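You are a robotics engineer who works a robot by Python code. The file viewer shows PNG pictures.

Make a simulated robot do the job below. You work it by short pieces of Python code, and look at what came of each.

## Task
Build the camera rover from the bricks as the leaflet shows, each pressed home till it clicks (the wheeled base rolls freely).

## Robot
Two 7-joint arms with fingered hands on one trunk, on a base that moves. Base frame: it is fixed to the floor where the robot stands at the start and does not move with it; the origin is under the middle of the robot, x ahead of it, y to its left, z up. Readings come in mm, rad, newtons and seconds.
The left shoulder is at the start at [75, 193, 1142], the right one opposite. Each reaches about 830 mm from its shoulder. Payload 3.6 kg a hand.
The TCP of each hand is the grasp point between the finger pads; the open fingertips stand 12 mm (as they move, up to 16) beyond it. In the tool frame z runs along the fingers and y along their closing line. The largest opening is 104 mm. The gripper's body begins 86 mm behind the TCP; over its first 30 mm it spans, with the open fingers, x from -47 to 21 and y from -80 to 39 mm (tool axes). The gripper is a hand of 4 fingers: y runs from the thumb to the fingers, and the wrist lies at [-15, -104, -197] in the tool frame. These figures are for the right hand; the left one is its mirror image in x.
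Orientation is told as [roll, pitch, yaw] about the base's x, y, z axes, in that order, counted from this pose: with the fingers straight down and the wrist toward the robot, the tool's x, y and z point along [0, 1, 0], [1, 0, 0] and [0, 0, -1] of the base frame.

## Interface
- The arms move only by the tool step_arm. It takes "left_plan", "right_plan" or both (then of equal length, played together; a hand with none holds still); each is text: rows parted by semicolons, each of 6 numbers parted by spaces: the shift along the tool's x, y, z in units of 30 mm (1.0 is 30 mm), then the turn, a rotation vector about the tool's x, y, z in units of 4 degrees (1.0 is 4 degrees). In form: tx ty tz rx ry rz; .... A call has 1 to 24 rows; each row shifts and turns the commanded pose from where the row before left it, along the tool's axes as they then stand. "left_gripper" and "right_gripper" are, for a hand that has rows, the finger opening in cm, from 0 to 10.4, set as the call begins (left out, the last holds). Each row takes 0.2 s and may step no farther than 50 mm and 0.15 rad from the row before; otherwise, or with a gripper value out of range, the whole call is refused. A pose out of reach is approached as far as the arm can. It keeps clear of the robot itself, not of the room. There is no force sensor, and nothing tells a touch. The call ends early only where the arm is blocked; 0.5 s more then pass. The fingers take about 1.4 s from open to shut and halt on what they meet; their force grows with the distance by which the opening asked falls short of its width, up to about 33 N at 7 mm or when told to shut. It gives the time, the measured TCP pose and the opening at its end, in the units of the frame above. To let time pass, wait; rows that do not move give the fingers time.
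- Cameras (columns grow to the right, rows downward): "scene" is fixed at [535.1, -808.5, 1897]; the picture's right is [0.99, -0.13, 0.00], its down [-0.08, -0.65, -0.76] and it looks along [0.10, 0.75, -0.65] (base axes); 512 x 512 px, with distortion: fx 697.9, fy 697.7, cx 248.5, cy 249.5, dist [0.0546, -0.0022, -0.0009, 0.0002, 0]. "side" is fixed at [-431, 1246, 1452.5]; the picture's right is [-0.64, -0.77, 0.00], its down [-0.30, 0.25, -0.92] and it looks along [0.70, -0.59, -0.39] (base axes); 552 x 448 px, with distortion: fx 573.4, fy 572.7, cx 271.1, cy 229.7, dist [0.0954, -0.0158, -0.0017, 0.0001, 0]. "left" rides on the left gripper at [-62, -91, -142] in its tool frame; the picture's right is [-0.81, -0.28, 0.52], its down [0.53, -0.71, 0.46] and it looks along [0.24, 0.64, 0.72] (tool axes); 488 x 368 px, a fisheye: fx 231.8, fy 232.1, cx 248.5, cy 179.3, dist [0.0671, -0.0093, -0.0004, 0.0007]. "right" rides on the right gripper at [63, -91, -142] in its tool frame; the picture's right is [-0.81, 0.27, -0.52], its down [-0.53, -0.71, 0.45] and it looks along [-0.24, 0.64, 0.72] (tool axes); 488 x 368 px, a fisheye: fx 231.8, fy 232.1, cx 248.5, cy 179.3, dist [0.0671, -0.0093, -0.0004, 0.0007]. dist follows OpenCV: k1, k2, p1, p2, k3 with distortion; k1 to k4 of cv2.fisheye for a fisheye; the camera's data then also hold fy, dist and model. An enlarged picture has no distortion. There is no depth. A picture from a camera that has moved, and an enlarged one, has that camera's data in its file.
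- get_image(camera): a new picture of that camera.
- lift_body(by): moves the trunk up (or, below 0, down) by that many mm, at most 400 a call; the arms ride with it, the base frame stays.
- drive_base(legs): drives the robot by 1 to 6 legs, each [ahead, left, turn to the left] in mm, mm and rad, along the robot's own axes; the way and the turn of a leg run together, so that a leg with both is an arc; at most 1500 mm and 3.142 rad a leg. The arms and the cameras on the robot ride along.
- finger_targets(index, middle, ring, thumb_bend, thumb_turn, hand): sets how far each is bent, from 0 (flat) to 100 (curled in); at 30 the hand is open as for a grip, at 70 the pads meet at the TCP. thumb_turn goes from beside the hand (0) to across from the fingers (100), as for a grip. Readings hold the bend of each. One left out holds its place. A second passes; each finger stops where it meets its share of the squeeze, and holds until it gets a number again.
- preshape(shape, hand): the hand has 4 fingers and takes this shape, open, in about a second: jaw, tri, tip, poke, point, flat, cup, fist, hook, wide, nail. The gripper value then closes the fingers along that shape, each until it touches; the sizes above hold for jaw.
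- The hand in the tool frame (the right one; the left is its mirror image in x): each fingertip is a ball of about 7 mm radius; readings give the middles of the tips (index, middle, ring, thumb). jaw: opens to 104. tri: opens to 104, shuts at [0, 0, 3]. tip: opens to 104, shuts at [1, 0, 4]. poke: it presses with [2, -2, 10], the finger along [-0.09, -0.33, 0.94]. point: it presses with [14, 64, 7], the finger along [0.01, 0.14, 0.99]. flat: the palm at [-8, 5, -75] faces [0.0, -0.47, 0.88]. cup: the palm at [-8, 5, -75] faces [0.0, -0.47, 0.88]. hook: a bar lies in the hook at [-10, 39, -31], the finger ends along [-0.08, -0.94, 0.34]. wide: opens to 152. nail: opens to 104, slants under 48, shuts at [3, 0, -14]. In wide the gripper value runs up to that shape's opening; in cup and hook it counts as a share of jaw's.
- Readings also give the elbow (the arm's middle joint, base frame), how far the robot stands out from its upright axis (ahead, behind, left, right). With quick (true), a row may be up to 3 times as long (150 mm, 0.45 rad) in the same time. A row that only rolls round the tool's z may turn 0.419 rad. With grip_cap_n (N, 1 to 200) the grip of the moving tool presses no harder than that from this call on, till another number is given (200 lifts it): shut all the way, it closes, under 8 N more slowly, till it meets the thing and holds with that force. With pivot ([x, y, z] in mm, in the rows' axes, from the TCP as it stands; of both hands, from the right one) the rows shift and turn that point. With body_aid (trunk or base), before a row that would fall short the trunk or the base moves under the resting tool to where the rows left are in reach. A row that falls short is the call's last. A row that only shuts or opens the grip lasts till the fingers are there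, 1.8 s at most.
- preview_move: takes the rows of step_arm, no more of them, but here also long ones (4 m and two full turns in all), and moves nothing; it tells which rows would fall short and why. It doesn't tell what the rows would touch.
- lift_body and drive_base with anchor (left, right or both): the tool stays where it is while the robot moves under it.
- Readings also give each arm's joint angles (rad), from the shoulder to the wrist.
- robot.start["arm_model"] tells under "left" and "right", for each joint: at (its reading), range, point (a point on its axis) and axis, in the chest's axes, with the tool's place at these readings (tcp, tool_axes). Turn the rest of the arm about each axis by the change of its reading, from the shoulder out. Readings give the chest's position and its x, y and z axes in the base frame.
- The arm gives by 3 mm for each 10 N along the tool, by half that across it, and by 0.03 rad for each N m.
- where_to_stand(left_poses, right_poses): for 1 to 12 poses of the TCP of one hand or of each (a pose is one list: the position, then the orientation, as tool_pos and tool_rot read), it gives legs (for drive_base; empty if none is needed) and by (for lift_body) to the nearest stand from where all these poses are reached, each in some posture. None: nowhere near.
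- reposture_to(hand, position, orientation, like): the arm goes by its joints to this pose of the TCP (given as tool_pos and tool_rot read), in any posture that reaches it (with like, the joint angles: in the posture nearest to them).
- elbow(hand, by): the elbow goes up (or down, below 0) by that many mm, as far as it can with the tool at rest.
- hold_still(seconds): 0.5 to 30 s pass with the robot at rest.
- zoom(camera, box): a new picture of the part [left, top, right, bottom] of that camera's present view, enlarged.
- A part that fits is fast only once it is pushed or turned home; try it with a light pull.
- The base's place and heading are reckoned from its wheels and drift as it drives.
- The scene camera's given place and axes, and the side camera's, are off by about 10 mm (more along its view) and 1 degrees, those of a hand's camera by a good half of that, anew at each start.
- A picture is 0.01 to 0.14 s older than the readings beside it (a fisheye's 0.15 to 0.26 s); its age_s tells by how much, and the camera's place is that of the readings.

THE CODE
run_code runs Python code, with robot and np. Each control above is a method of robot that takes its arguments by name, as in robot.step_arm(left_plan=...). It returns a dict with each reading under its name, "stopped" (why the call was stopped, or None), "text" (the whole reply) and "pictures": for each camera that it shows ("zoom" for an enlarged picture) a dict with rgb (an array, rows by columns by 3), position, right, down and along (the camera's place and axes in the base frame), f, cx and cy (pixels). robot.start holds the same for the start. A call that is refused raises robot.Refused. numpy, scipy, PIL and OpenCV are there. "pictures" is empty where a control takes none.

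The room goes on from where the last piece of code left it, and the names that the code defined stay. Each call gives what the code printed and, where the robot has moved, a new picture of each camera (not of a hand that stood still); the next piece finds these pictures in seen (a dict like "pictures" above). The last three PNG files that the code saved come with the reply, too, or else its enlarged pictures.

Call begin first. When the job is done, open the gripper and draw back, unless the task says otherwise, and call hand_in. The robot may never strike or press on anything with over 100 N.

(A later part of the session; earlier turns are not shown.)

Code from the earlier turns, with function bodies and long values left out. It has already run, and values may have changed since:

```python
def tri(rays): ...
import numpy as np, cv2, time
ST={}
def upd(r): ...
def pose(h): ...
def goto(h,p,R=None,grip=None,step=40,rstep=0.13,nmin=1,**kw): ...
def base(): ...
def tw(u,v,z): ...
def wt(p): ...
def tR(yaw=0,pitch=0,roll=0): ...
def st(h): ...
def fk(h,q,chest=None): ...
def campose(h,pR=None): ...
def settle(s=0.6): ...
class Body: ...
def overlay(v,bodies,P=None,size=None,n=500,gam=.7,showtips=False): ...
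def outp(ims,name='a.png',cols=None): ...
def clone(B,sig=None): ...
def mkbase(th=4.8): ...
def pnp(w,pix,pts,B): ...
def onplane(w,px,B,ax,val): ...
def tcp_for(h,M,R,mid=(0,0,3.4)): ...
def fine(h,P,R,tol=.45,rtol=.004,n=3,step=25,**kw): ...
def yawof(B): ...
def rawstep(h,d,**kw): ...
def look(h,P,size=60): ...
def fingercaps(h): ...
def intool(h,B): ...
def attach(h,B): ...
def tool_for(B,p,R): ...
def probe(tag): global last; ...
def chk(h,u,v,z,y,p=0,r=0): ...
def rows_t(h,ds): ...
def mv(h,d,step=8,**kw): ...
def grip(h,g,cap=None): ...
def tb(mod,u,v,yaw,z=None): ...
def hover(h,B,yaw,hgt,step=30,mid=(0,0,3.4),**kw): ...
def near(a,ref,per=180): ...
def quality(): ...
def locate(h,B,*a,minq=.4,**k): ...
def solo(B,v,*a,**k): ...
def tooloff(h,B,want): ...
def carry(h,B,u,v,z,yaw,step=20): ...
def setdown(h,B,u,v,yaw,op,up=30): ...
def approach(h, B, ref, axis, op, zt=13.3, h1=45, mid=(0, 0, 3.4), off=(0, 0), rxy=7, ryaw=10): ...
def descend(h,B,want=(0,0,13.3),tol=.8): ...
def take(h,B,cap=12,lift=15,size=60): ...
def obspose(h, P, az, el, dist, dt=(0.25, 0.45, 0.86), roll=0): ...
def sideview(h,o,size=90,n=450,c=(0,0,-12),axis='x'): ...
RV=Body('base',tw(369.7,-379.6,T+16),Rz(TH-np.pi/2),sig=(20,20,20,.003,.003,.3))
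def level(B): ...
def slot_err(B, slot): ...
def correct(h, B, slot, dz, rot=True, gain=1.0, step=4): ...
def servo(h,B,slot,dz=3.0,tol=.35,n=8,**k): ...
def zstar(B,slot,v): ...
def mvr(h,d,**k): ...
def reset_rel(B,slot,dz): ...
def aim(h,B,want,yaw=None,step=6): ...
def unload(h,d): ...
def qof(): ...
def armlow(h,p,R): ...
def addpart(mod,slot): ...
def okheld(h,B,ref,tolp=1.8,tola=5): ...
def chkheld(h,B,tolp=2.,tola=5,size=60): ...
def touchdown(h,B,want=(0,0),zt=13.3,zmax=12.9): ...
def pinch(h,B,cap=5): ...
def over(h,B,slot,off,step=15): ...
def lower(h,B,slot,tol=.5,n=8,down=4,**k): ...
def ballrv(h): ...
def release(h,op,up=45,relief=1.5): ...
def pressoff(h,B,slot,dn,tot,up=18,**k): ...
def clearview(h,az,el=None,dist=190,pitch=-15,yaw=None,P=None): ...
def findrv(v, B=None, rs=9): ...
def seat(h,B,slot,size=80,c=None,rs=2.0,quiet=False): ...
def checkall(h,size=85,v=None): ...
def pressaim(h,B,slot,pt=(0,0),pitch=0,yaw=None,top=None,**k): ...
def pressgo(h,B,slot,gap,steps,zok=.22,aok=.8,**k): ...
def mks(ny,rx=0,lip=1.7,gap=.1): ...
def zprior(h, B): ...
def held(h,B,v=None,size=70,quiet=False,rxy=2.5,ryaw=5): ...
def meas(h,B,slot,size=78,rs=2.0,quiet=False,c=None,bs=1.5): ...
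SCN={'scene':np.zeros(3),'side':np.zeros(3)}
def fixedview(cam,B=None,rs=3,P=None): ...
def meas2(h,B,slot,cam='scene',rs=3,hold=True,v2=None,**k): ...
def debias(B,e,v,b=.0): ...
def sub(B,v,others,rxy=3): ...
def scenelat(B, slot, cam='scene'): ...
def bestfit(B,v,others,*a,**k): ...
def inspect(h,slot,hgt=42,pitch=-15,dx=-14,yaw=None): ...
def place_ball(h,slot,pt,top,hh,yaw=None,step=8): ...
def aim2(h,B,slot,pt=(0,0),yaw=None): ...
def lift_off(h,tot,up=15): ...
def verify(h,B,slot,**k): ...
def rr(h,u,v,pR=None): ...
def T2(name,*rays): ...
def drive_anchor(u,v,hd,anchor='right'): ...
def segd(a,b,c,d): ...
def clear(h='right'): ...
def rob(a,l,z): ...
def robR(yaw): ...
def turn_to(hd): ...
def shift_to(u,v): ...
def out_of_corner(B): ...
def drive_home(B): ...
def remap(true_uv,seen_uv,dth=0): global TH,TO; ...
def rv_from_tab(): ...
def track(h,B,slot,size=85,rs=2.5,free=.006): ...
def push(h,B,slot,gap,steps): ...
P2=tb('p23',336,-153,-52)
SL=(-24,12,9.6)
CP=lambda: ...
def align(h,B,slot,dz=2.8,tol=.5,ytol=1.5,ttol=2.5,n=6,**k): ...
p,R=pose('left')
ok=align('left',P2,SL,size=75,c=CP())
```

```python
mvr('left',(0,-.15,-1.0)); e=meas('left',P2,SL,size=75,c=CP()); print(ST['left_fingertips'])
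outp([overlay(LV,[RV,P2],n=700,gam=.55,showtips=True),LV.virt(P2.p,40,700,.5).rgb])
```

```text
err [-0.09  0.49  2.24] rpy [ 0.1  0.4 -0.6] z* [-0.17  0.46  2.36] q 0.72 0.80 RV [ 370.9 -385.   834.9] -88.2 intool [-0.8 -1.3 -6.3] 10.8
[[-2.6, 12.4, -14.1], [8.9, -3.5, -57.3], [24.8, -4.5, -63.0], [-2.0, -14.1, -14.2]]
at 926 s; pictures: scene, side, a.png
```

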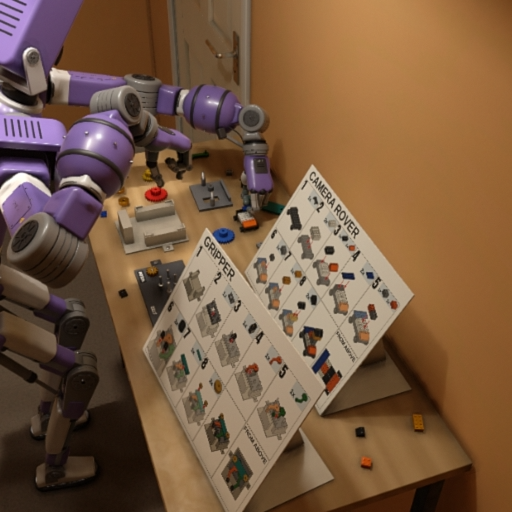

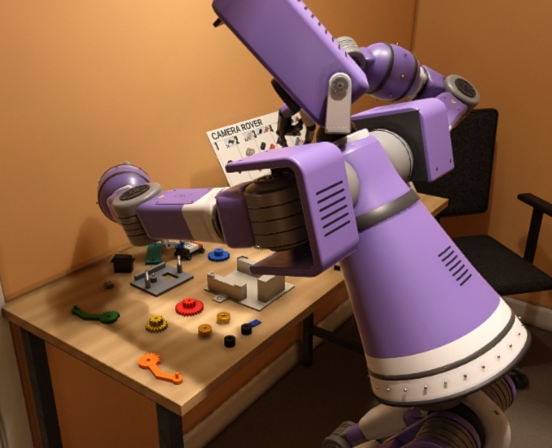

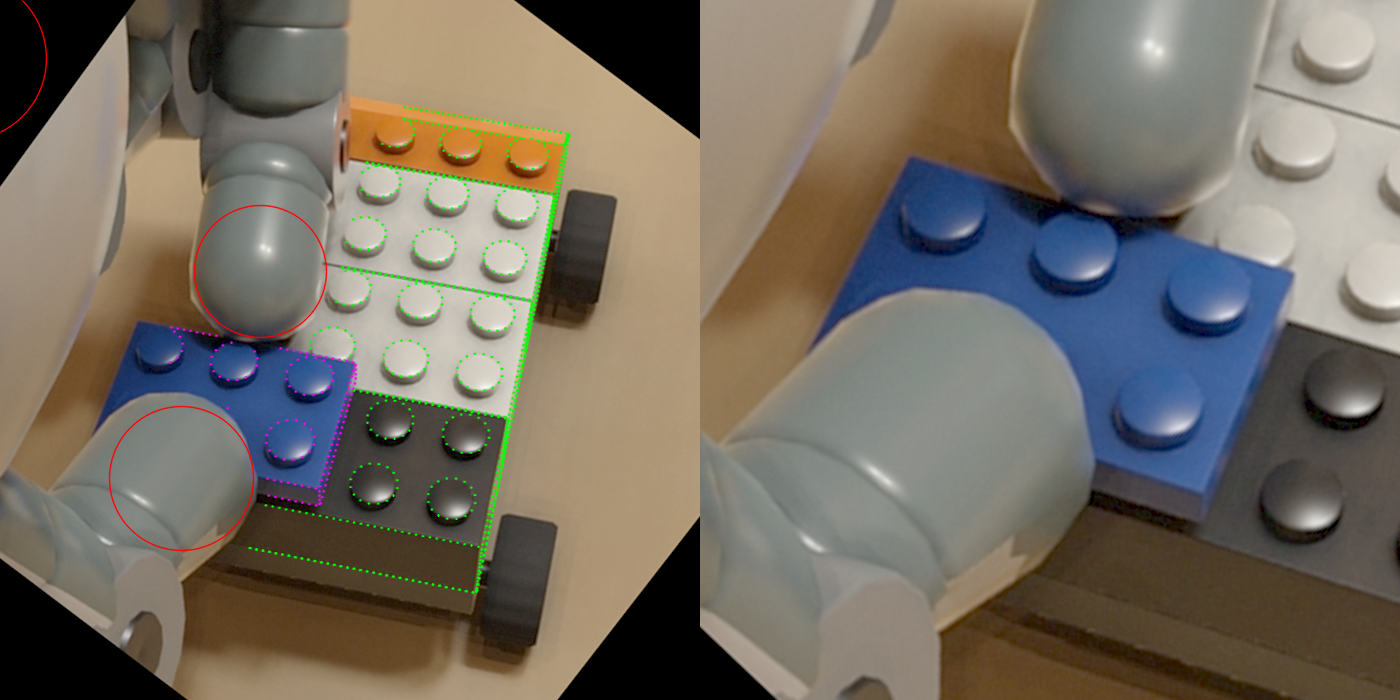

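```python
mvr('left',(0,-.55,0)); e=meas('left',P2,SL,size=75,c=CP()); print(ST['left_fingertips'])
outp([overlay(LV,[RV,P2],n=700,gam=.55,showtips=True),LV.virt(P2.p,40,700,.5).rgb])
```

```text
err [-1.31  0.54  1.52] rpy [-0.   0.4 -0.2] z* [-0.33  0.9   0.02] q 0.73 0.76 RV [ 371.4 -385.8  835.8] -88.6 intool [-0.8 -1.3 -6.4] 10.8
[[-2.6, 12.4, -14.1], [8.9, -3.5, -57.3], [24.8, -4.5, -63.0], [-2.0, -14.1, -14.2]]
at 928 s; pictures: scene, side, a.png
```

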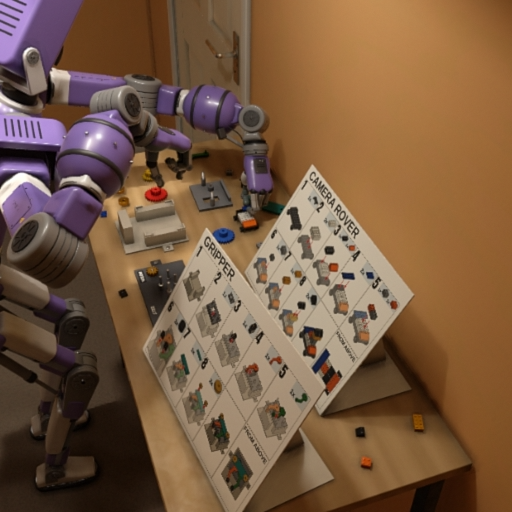

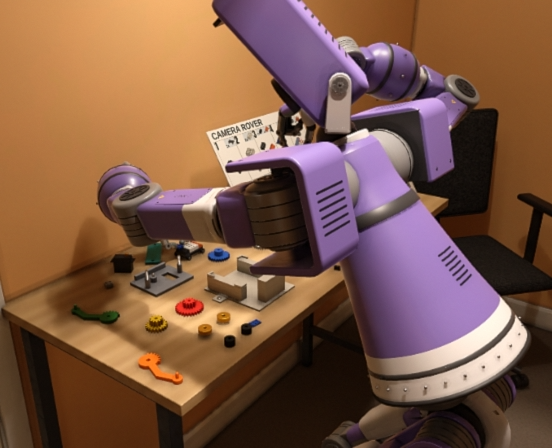

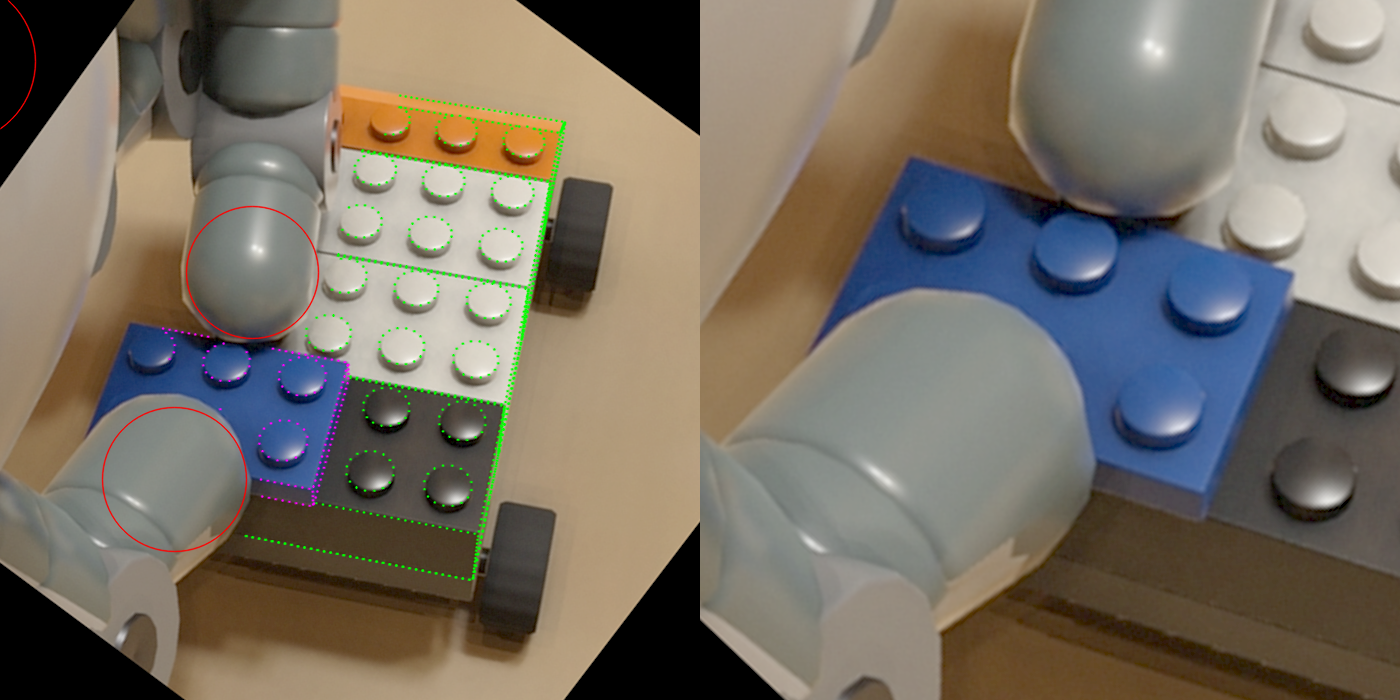

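```python
def land(h,B,slot,tol=.42,zt=1.25,zok=1.85,n=10,**k):
    e=slot_err(B,slot)
    for i in range(n):
        good=abs(e[:2]).max()<tol
        if good and e[2]<zok and abs(e[5])<2: return True
        if abs(e[5])>1.8 or abs(e[3:5]).max()>3:
            if e[2]<2.2: mvr(h,(0,0,1.2)); B.p=B.p+[0,0,1.2]
            correct(h,B,slot,2.8)
        elif e[2]<1.95: mvr(h,(0,0,1.0)); mvr(h,np.r_[-.8*e[:2],0])
        elif abs(e[:2]).max()<.7: mvr(h,np.r_[-.7*e[:2],max(zt-e[2],-1.2)])
        else: mvr(h,np.r_[-.75*e[:2],min(0,2.4-e[2])])
        e=meas(h,B,slot,**k); print('      q',ST[h+'_joint angles'])
    return abs(e[:2]).max()<tol and e[2]<zok
ok=land('left',P2,SL,size=75,c=CP()); print(ok)
outp([overlay(LV,[RV,P2],n=700,gam=.55,showtips=True),LV.virt(P2.p,40,700,.5).rgb])
```

```text
err [0.38 0.04 2.65] rpy [ 0.2  0.4 -0.3] z* [ 0.03 -0.09  3.18] q 0.74 0.81 RV [ 370.5 -386.3  836. ] -88.5 intool [-0.8 -1.4 -6.3] 10.8
      q [1.82, 0.101, -1.34, 0.764, 1.854, -1.271, -0.953]
err [0.53 0.08 1.43] rpy [ 0.3  0.3 -0.5] z* [ 0.04 -0.1   2.19] q 0.75 0.79 RV [ 372.8 -384.4  837.3] -88.5 intool [-0.7 -1.2 -6.2] 10.8
      q [1.819, 0.099, -1.34, 0.763, 1.854, -1.271, -0.955]
err [-0.47 -0.27  1.98] rpy [ 0.2  0.2 -0.2] z* [ 0.03 -0.08  1.22] q 0.74 0.79 RV [ 370.8 -384.2  836.7] -88.7 intool [-0.8 -1.2 -6.1] 10.8
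      q [1.819, 0.105, -1.34, 0.77, 1.852, -1.271, -0.951]
err [ 0.49 -0.64  0.88] rpy [ 0.3  0.1 -0.1] z* [ 0.27 -0.72  1.21] q 0.75 0.78 RV [ 370.3 -387.6  836.4] -88.7 intool [-0.7 -1.1 -6. ] 10.8
      q [1.817, 0.103, -1.34, 0.77, 1.85, -1.269, -0.951]
err [0.04 1.81 2.62] rpy [-0.2  0.2 -0.9] z* [-0.56  1.6   3.53] q 0.73 0.79 RV [ 370.8 -385.4  836.8] -88.0 intool [-0.7 -1.1 -6. ] 10.8
      q [1.822, 0.098, -1.337, 0.754, 1.852, -1.276, -0.96]
err [-0.5  -0.3   2.32] rpy [ 0.3  0.3 -0.4] z* [ 0.04 -0.1   1.5 ] q 0.74 0.81 RV [ 370.6 -385.2  836.5] -88.5 intool [-0.8 -1.3 -6.2] 10.8
      q [1.819, 0.106, -1.337, 0.771, 1.848, -1.272, -0.949]
err [ 0.41 -0.67  1.42] rpy [ 0.3  0.3 -0.3] z* [ 0.27 -0.72  1.63] q 0.74 0.79 RV [ 370.3 -386.3  836.3] -88.6 intool [-0.8 -1.2 -6.2] 10.8
      q [1.817, 0.103, -1.337, 0.77, 1.848, -1.271, -0.951]
err [ 0.4  -0.71  2.45] rpy [ 0.1  0.3 -0.4] z* [ 0.28 -0.75  2.62] q 0.73 0.83 RV [ 370.4 -385.9  835.2] -88.6 intool [-0.8 -1.2 -6.2] 10.8
      q [1.819, 0.105, -1.337, 0.773, 1.848, -1.271, -0.948]
err [-0.7  -0.4   2.67] rpy [-0.1  0.3 -0.5] z* [ 0.04 -0.12  1.53] q 0.73 0.79 RV [ 371.5 -385.8  835.5] -88.6 intool [-0.8 -1.3 -6.4] 10.8
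      q [1.819, 0.105, -1.335, 0.771, 1.848, -1.272, -0.949]
err [1.2  0.59 1.28] rpy [ 0.4  1.8 -1.7] z* [-0.05  0.12  3.18] q 0.74 0.77 RV [ 372.9 -385.4  836.1] -88.2 intool [-0.5 -0.6 -6. ] 11.0
      q [1.817, 0.098, -1.335, 0.759, 1.848, -1.272, -0.956]
False
at 942 s; pictures: scene, side, a.png
```

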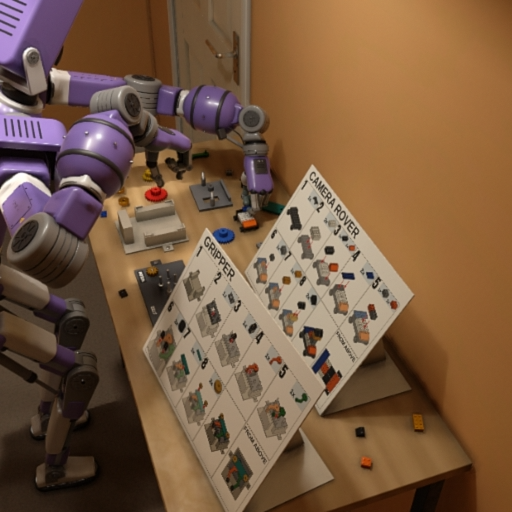

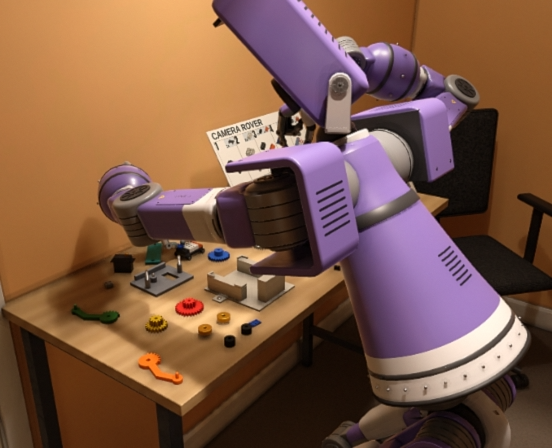

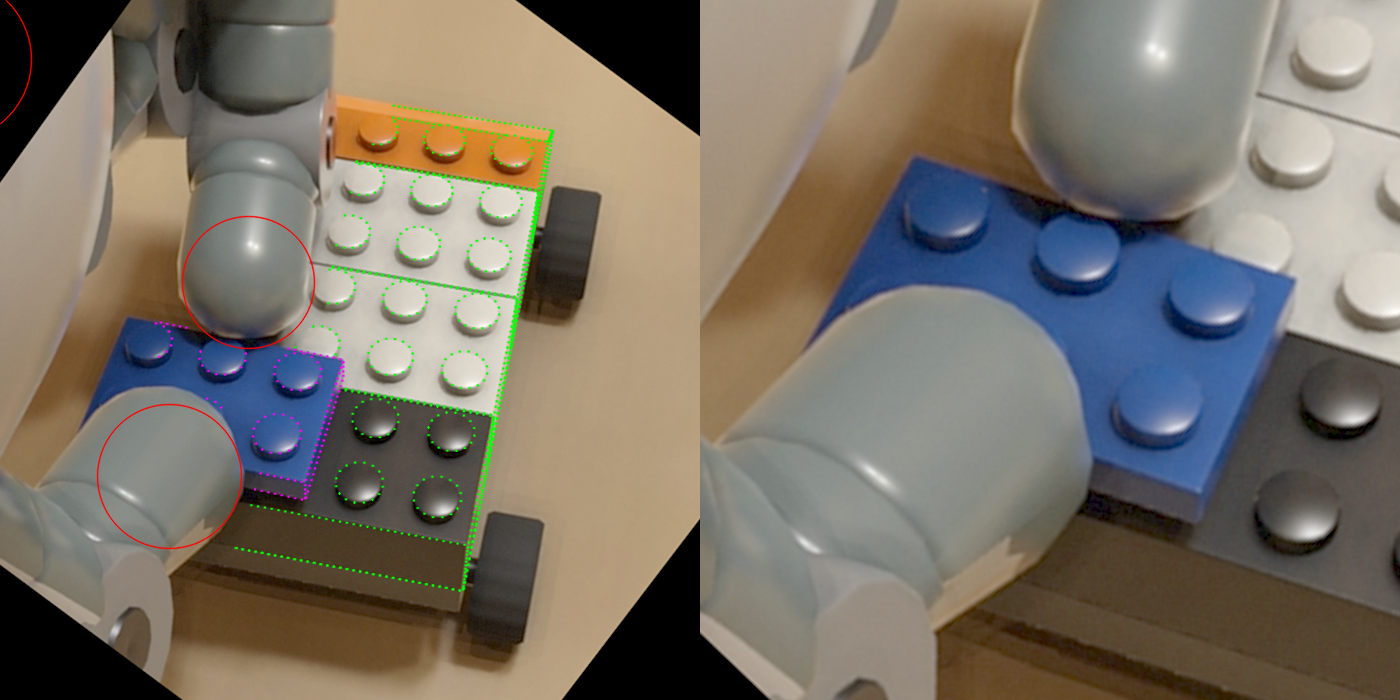

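```python
P=RV.p+RV.R@np.array([-24,8,11])
v=look('right',P,80); w=v.virt(P,70,600,.6); outp([w.rgb, look('scene',P-SCN['scene'],90).virt(P-SCN['scene'],80,600,.6).rgb])
for az,el,dist in[(0,25,230),(15,25,230),(30,25,230),(15,35,230),(30,35,220)]:
    p,R,d=obspose('right',P,az,el,dist); print(az,el,dist,d); chk('right',*d)
print([wt(x).round() for x in fk('left',ST['left_joint angles'])[2][1:]], wt(campose('left')[0]))
```

```text
0 25 230 (np.float64(305.0), np.float64(-466.0), np.float64(884.0), np.float64(-16.0), np.float64(-37.0), 0)
right (np.float64(305.0), np.float64(-466.0), np.float64(884.0), np.float64(-16.0), np.float64(-37.0), 0) err 0.0 q [-1.13  2.42  0.97  2.34 -0.08 -1.86  2.1 ] marg 0.02 elb [ 127. -685. 1104.] | right hand would fall short: row 1, 2, 3, 4, 5 (row 1: joint 4 at its end (1 is at the shoulder); short by 32.
15 25 230 (np.float64(334.0), np.float64(-482.0), np.float64(884.0), np.float64(-1.0), np.float64(-37.0), 0)
right (np.float64(334.0), np.float64(-482.0), np.float64(884.0), np.float64(-1.0), np.float64(-37.0), 0) err 0.0 q [-1.13  2.15  1.    2.3  -0.29 -1.34  1.95] marg 0.02 elb [  68. -744. 1110.] | right hand would fall short: row 1, 2, 3, 4, 5 (row 1: joint 4 at its end (1 is at the shoulder); short by 25.
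30 25 230 (np.float64(367.0), np.float64(-490.0), np.float64(884.0), np.float64(14.0), np.float64(-37.0), 0)
right (np.float64(367.0), np.float64(-490.0), np.float64(884.0), np.float64(14.0), np.float64(-37.0), 0) err 0.0 q [-1.13  2.02  1.07  2.13 -0.41 -0.81  1.94] marg 0.02 elb [  34. -767. 1115.] | right hand would fall short: row 2 (row 2: joint 4 at its end (1 is at the shoulder); short by 33.0 mm and 0.0
15 35 230 (np.float64(338.0), np.float64(-481.0), np.float64(892.0), np.float64(-3.0), np.float64(-26.0), 0)
right (np.float64(338.0), np.float64(-481.0), np.float64(892.0), np.float64(-3.0), np.float64(-26.0), 0) err 0.0 q [-1.13  2.14  1.21  2.29  0.08 -1.28  1.76] marg 0.02 elb [  66. -746. 1115.] | right hand would fall short: row 1, 2, 3, 4 (row 1: joint 4 at its end (1 is at the shoulder); short by 9.0 mm
30 35 220 (np.float64(378.0), np.float64(-484.0), np.float64(886.0), np.float64(12.0), np.float64(-26.0), 0)
right (np.float64(378.0), np.float64(-484.0), np.float64(886.0), np.float64(12.0), np.float64(-26.0), 0) err 0.0 q [-0.91  2.12  0.96  2.1   0.02 -0.79  1.77] marg 0.24 elb [  62. -750. 1150.] | every row is in reach
[array([-115., -109., 1142.]), array([ -26., -101., 1117.]), array([ 188., -110., 1062.]), array([ 277., -144., 1047.]), array([ 433., -262., 1035.]), array([ 425., -294.,  991.])] [ 347.39 -270.05  995.8 ]
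at 942 s; pictures: scene, side, a.png
```

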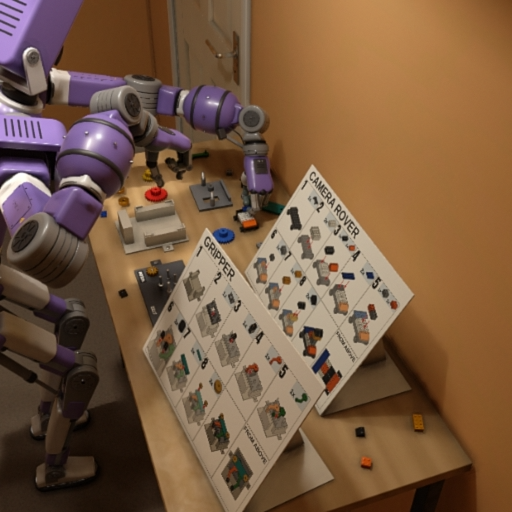

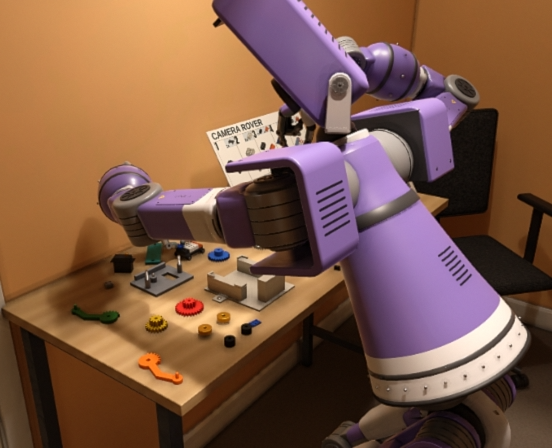

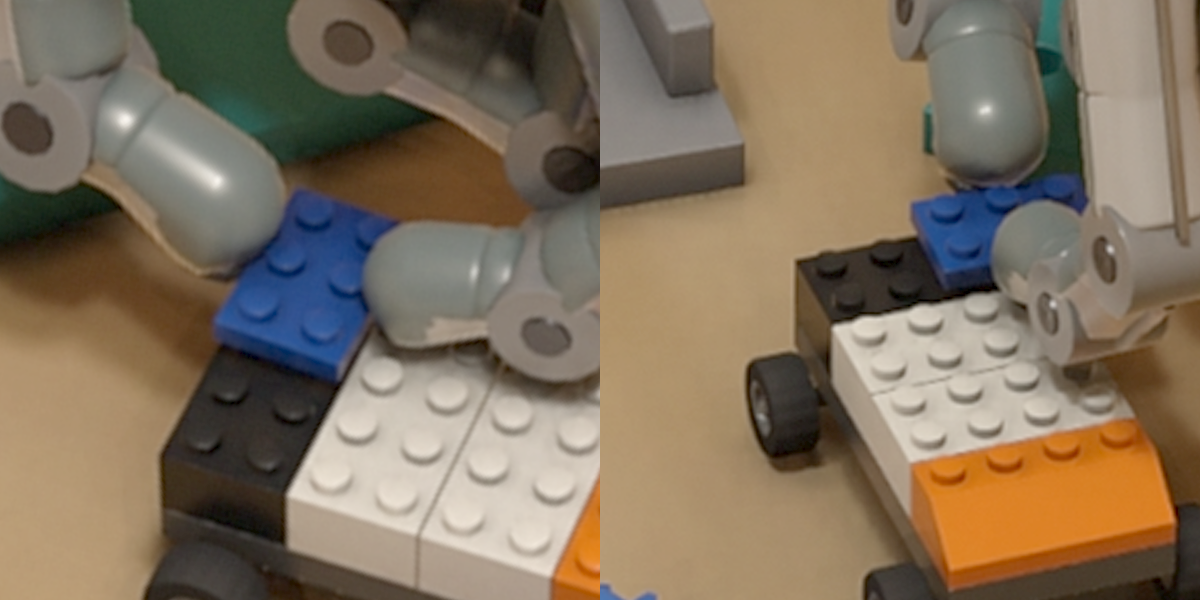

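```python
src='''
SCN.setdefault('right',np.zeros(3)); SCN.setdefault('left',np.zeros(3))
def align(h,B,slot,dz=2.8,tol=.5,ytol=1.5,ttol=2.5,n=6,mf=None,**k):
    e=slot_err(B,slot); mf=mf or meas
    for i in range(n):
        if abs(e[:2]).max()<tol and abs(e[5])<ytol and abs(e[3:5]).max()<ttol and abs(e[2]-dz)<.9: return True
        if abs(e[5])>ytol*.8 or abs(e[3:5]).max()>ttol*.8: correct(h,B,slot,dz)
        else: mvr(h,np.r_[-e[:2]*(1 if abs(e[:2]).max()>1.2 else .85),dz-e[2] if abs(dz-e[2])>.5 else 0])
        e=mf(h,B,slot,**k)
    return abs(e[:2]).max()<tol and abs(e[5])<ytol and abs(e[3:5]).max()<ttol and abs(e[2]-dz)<.9
AUX={}
def aux(B,slot,cams,srs=3):
    e=slot_err(B,slot); d1=RV.R.T@(B.p-LV.pos); d1/=np.linalg.norm(d1); L=[(e[:3],d1,1.)]; txt=''
    for cam in cams:
        v2=fixedview(cam,B,srs,P=RV.p+[0,0,8+slot[2]*.4])
        v2.caps=fingercaps('left')+fingercaps('right')
        pb,qb=sub(B,v2,[RV],rxy=2); pr,qr=sub(RV,v2,[B],rxy=1.2); AUX[cam]=v2
        e2=e[:3]+RV.R.T@((pb-B.p)-(pr-RV.p)); d2=RV.R.T@(B.p-v2.pos); d2/=np.linalg.norm(d2)
        x,res=tri([(e[:3],d1),(e2,d2)]); txt+=' | %s %s miss %.2f q %.2f %.2f'%(cam,x.round(2),2*res[0],qb,qr)
        if min(qb,qr)>.4 and 2*res[0]<.8: L.append((e2,d2,.3))
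    A=sum(w*(np.eye(3)-np.outer(d,d)) for p,d,w in L)+.01*np.eye(3); b=sum(w*(np.eye(3)-np.outer(d,d))@p for p,d,w in L)+.01*e[:3]
    return np.linalg.solve(A,b),txt
def meas3(h,B,slot,cams=('scene','right'),srs=3,**k):
    e=meas(h,B,slot,quiet=True,**k); zs=zstar(B,slot,LV); x,txt=aux(B,slot,cams,srs)
    print('ERR',x.round(2),'rpy',e[3:].round(1),'z*',zs,'mono',e[:3].round(1),txt,'in',intool(h,B).round(1))
    B.p=RV.p+RV.R@(np.array(slot,float)+x); attach(h,B); return np.r_[x,e[3:]]
'''
open('lib31.py','w').write(src); exec(src)
e=meas3('left',P2,SL,size=75,c=CP(),srs=14)
e=meas3('left',P2,SL,size=75,c=CP()); print(SCN)
outp([overlay(AUX[c],[RV,P2],n=600,gam=.55,size=80) for c in('scene','right')])
```

```text
ERR [0.97 0.39 1.44] rpy [ 0.2  2.3 -1.3] z* [-0.01  0.03  2.93] mono [1.  0.4 1.4]  | scene [1.49 0.14 0.4 ] miss 0.98 q 0.74 0.59 | right [1.07 0.07 0.51] miss 1.25 q 0.79 0.73 in [-0.6 -1.  -6.3]
ERR [1.03 0.58 1.45] rpy [ 0.2  2.3 -1.6] z* [-0.07  0.18  3.11] mono [1.  0.6 1.4]  | scene [ 1.86  0.29 -0.16] miss 1.29 q 0.70 0.66 | right [1.12 0.24 0.53] miss 1.28 q 0.81 0.72 in [-0.6 -1.  -6.3]
{'scene': array([-24.94,  21.83,   0.  ]), 'side': array([0., 0., 0.]), 'right': array([2.75, 1.59, 0.  ]), 'left': array([0., 0., 0.])}
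at 942 s; pictures: a.png
```

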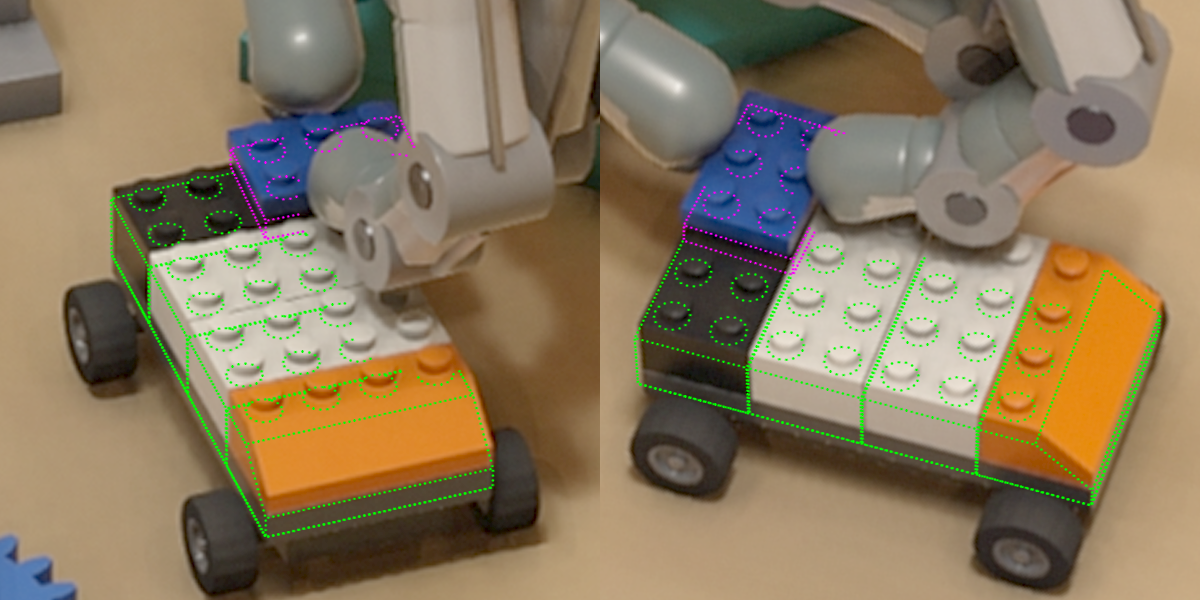

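```python
for cam in('scene','right'):
    v2=fixedview(cam,None,3,P=RV.p+[0,0,12]); print(cam,v2.q,v2.rgb.shape,np.linalg.norm(v2.proj(RV.p+v2.C[:,0])-v2.proj(RV.p)),SCN[cam]); v2.sig=(1e-3,1e-6); AUX[cam]=v2
    v2.caps=fingercaps('left')
ims=[overlay(AUX[c],[RV,P2],n=600,gam=.55,size=80) for c in('scene','right')]
for cam in('scene','right'):
    v2=AUX[cam]; pb,qb=sub(P2,v2,[RV],rxy=3); pr,qr=sub(RV,v2,[P2],rxy=1.2); print(pb-P2.p,qb,pr-RV.p,qr)
    X=clone(P2); X.p=pb; Y=clone(RV); Y.p=pr; ims.append(overlay(v2,[Y,X],n=600,gam=.55,size=80))
outp(ims,cols=2)
```

```text
scene 0.601027397260274 (512, 512, 3) 2.8223372734089764 [-24.92  21.58   0.  ]
right 0.631336405529954 (488, 488, 3) 2.9223430350841113 [2.73 1.82 0.  ]
[-0.57  0.14 -0.  ] 0.7272727272727273 [ 0.01 -0.06 -0.  ] 0.62147406733394
[ 0.12  0.56 -0.  ] 0.8027522935779816 [-0.   -0.01 -0.  ] 0.6620926243567753
at 942 s; pictures: a.png
```

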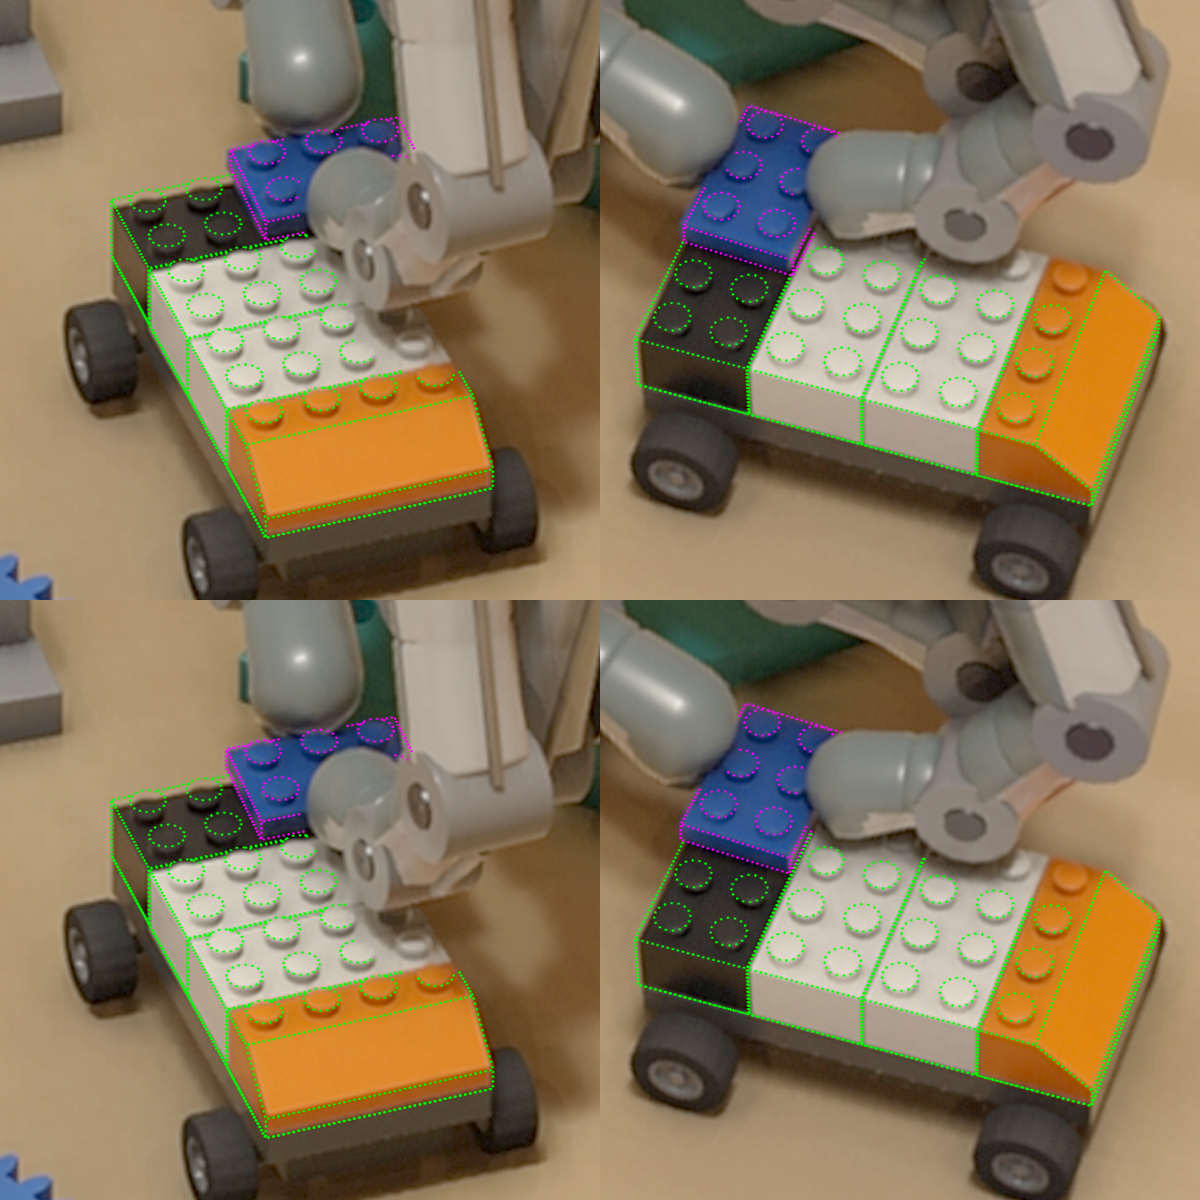

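```python
src='''
def localrv(slot,r=17):
    idx=[i for i,(m,o) in enumerate(RV.parts) if m!='base' and abs(o[0]-slot[0])<=r and o[2]>=slot[2]-20]
    return Body([RV.parts[i] for i in idx],RV.p,RV.R),Body([p for i,p in enumerate(RV.parts) if i not in idx],RV.p,RV.R)
def aux(B,slot,cams,srs=3):
    e=slot_err(B,slot); d1=RV.R.T@(B.p-LV.pos); d1/=np.linalg.norm(d1); L=[(e[:3],d1,1.)]; txt=''; X,Y=localrv(slot)
    for cam in cams:
        v2=fixedview(cam,B,srs,P=RV.p+[0,0,8+slot[2]*.4]); v2.sig=(1e-3,1e-6)
        v2.caps=fingercaps('left')+fingercaps('right')
        pb,qb=sub(B,v2,[RV],rxy=2); pr,qr=sub(X,v2,[B,Y],rxy=1.2); AUX[cam]=v2
        e2=e[:3]+RV.R.T@((pb-B.p)-(pr-RV.p)); d2=RV.R.T@(B.p-v2.pos); d2/=np.linalg.norm(d2)
        x,res=tri([(e[:3],d1),(e2,d2)]); txt+=' | %s %s miss %.2f q %.2f %.2f'%(cam,x.round(2),2*res[0],qb,qr)
        if min(qb,qr)>.4 and 2*res[0]<.8: L.append((e2,d2,.3))
    A=sum(w*(np.eye(3)-np.outer(d,d)) for p,d,w in L)+.01*np.eye(3); b=sum(w*(np.eye(3)-np.outer(d,d))@p for p,d,w in L)+.01*e[:3]
    return np.linalg.solve(A,b),txt
'''
open('lib32.py','w').write(src); exec(src)
for i in range(2): e=meas3('left',P2,SL,size=75,c=CP())
```

```text
ERR [0.5  0.2  2.17] rpy [ 0.3  2.3 -1.4] z* [-0.02  0.06  2.99] mono [0.9 0.4 1.6]  | scene [0.51 0.14 2.15] miss 0.26 q 0.71 0.70 | right [0.47 0.22 2.21] miss 0.09 q 0.80 0.64 in [-0.6 -1.  -6.3]
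ERR [0.46 0.17 2.16] rpy [ 0.2  2.4 -1.3] z* [-0.01  0.04  2.93] mono [0.8 0.3 1.7]  | scene [0.49 0.12 2.12] miss 0.23 q 0.73 0.69 | right [0.4  0.16 2.25] miss 0.12 q 0.80 0.63 in [-0.7 -1.1 -6.5]
at 942 s; pictures: 1932_zoom.png, 1933_zoom.png, 1934_zoom.png
```

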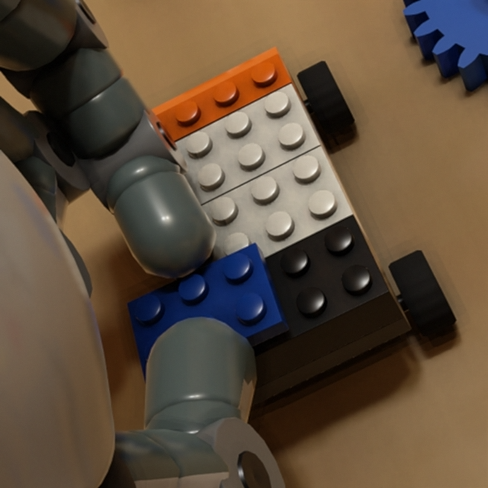

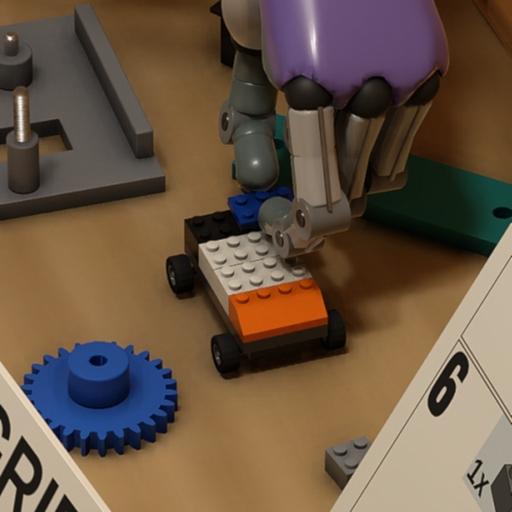

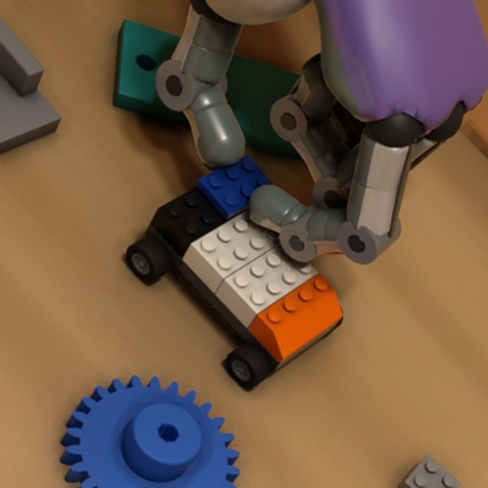

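```python
mvr('left',(-.35,-.1,-1.0)); e=meas3('left',P2,SL,size=75,c=CP())
outp([overlay(LV,[RV,P2],n=500,gam=.55),AUX['right'].virt(P2.p,50,500,.5).rgb])
```

```text
ERR [0.07 0.08 1.5 ] rpy [-1.2  2.1 -1.9] z* [-0.04  0.1   1.72] mono [0.9 0.4 0.3]  | scene [0.1  0.01 1.48] miss 0.31 q 0.75 0.70 | right [0.   0.05 1.57] miss 0.23 q 0.86 0.63 in [-0.6 -0.7 -6.2]
at 943 s; pictures: scene, side, a.png
```

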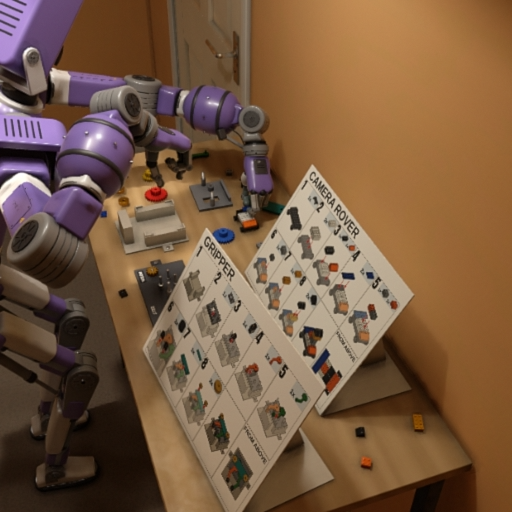

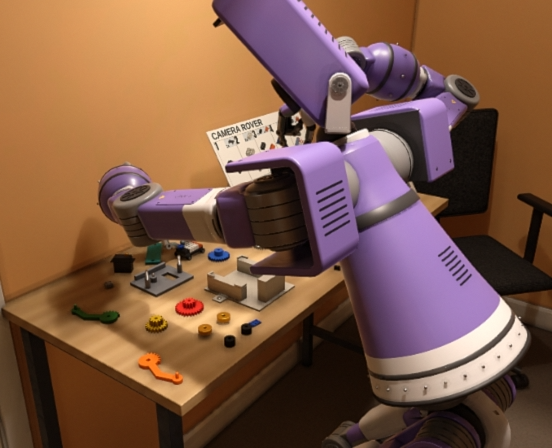

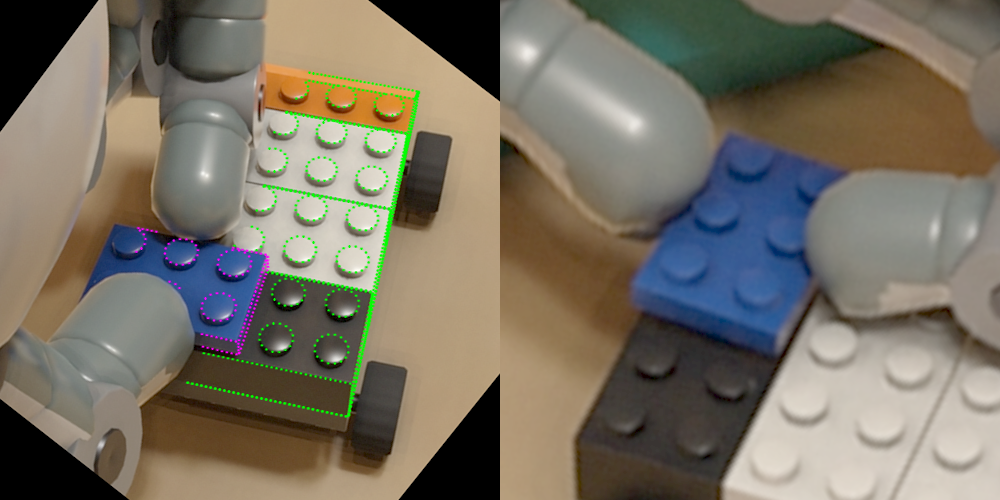

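```python
grip('left',19)
z,e,qs=seat('left',P2,SL,size=75,c=CP(),rs=3); im1=overlay(LV,[RV,P2],n=500,gam=.55)
mv('left',(0,0,8),step=2); mv('left',(0,0,14),step=7)
z,e,qs=seat('left',P2,SL,size=75,c=CP(),rs=3); x,txt=aux(P2,SL,('scene','right')); print(x,txt)
outp([im1,overlay(LV,[RV,P2],n=500,gam=.55),AUX['right'].virt(P2.p,50,500,.5).rgb])
```

```text
opening 18.9 tips [-2.9, 16.7, -13.3] [-2.1, -17.3, -15.5]
z* [-0.11  0.33  1.72] rpy [-2.7  2.  -1.9] q 0.71 0.84 RV [ 371.8 -391.3  836.4] -87.8 intool [-0.6  3.5 -6.4]
z* [-0.03  0.09  1.53] rpy [-2.2  2.  -1.3] q 0.71 0.83 RV [ 370.9 -390.3  835.3] -88.2 intool [ 4.8  4.7 16. ]
[0.08 0.09 1.34]  | scene [0.08 0.02 1.32] miss 0.25 q 0.82 0.70 | right [0.04 0.1  1.41] miss 0.07 q 0.78 0.67
at 947 s; pictures: scene, left, side, a.png
```

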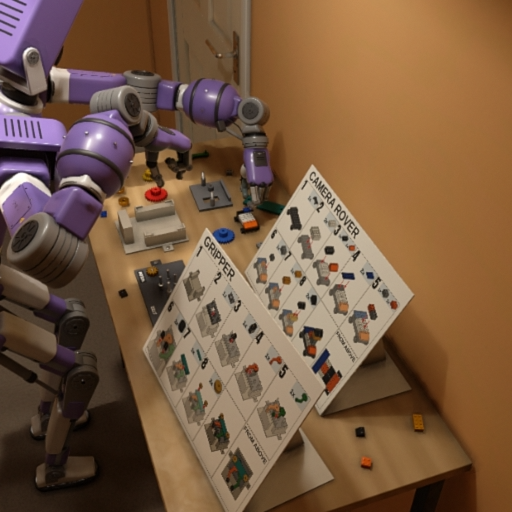

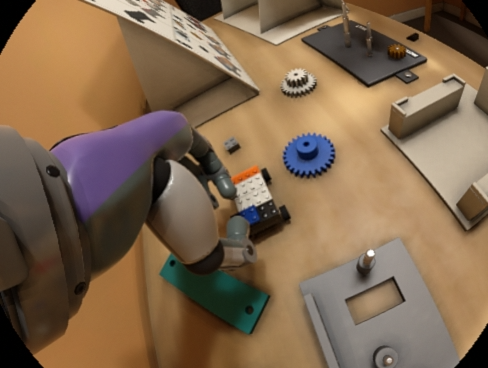

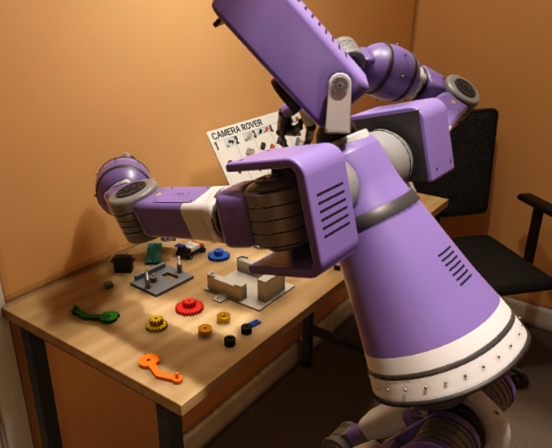

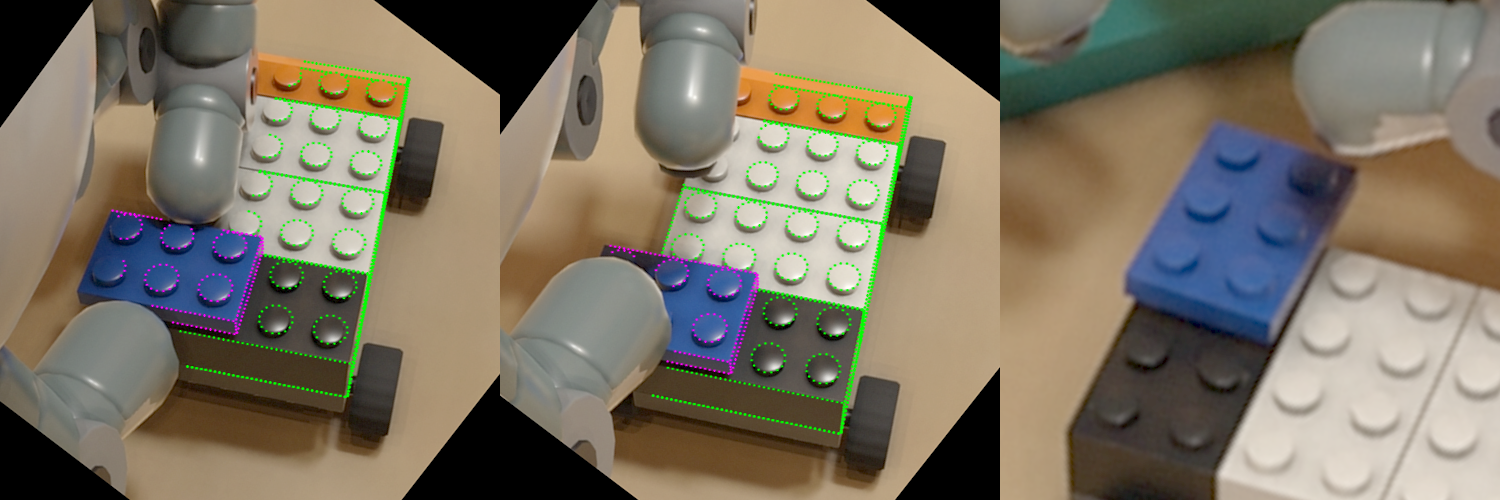

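```python
mv('left',(0,0,35),step=12)
goto('left',tw(375,-362,905),tR(2),step=20); settle()
upd(robot.preshape(shape='tip',hand='left')); grip('left',0,5)
inspect('left',SL,hgt=30,pitch=0,dx=-6); z,e,qs=seat('left',P2,SL,size=80,rs=5)
gap=aim2('left',P2,SL,(2.5,-3.5)); print(gap); st('left')
outp([overlay(LV,[RV,P2],n=600,gam=.55),look('right',P2.p,70).virt(P2.p,60,600,.55).rgb])
```

```text
opening 0.0 tips [-2.5, 2.9, 3.2] [1.5, -6.9, 2.7]
z* [0.   0.   1.61] rpy [-2.9  1.8 -1.8] q 0.81 0.89 RV [ 372.7 -392.9  835.4] -88.3 intool [-6.   7.9 37.9]
ball [ 2.13 -3.74 12.44] q 0.79
3.1383053131487664
left tab [ 379.09 -366.75  865.9 ] ypr [ 1.74 -0.06 -0.11] open 0.0 elb [ 194.45  -78.57 1101.7 ] q [1.974, 0.199, -1.672, 1.566, 0.799, -1.381, 1.529]
at 962 s; pictures: scene, left, side, a.png
```

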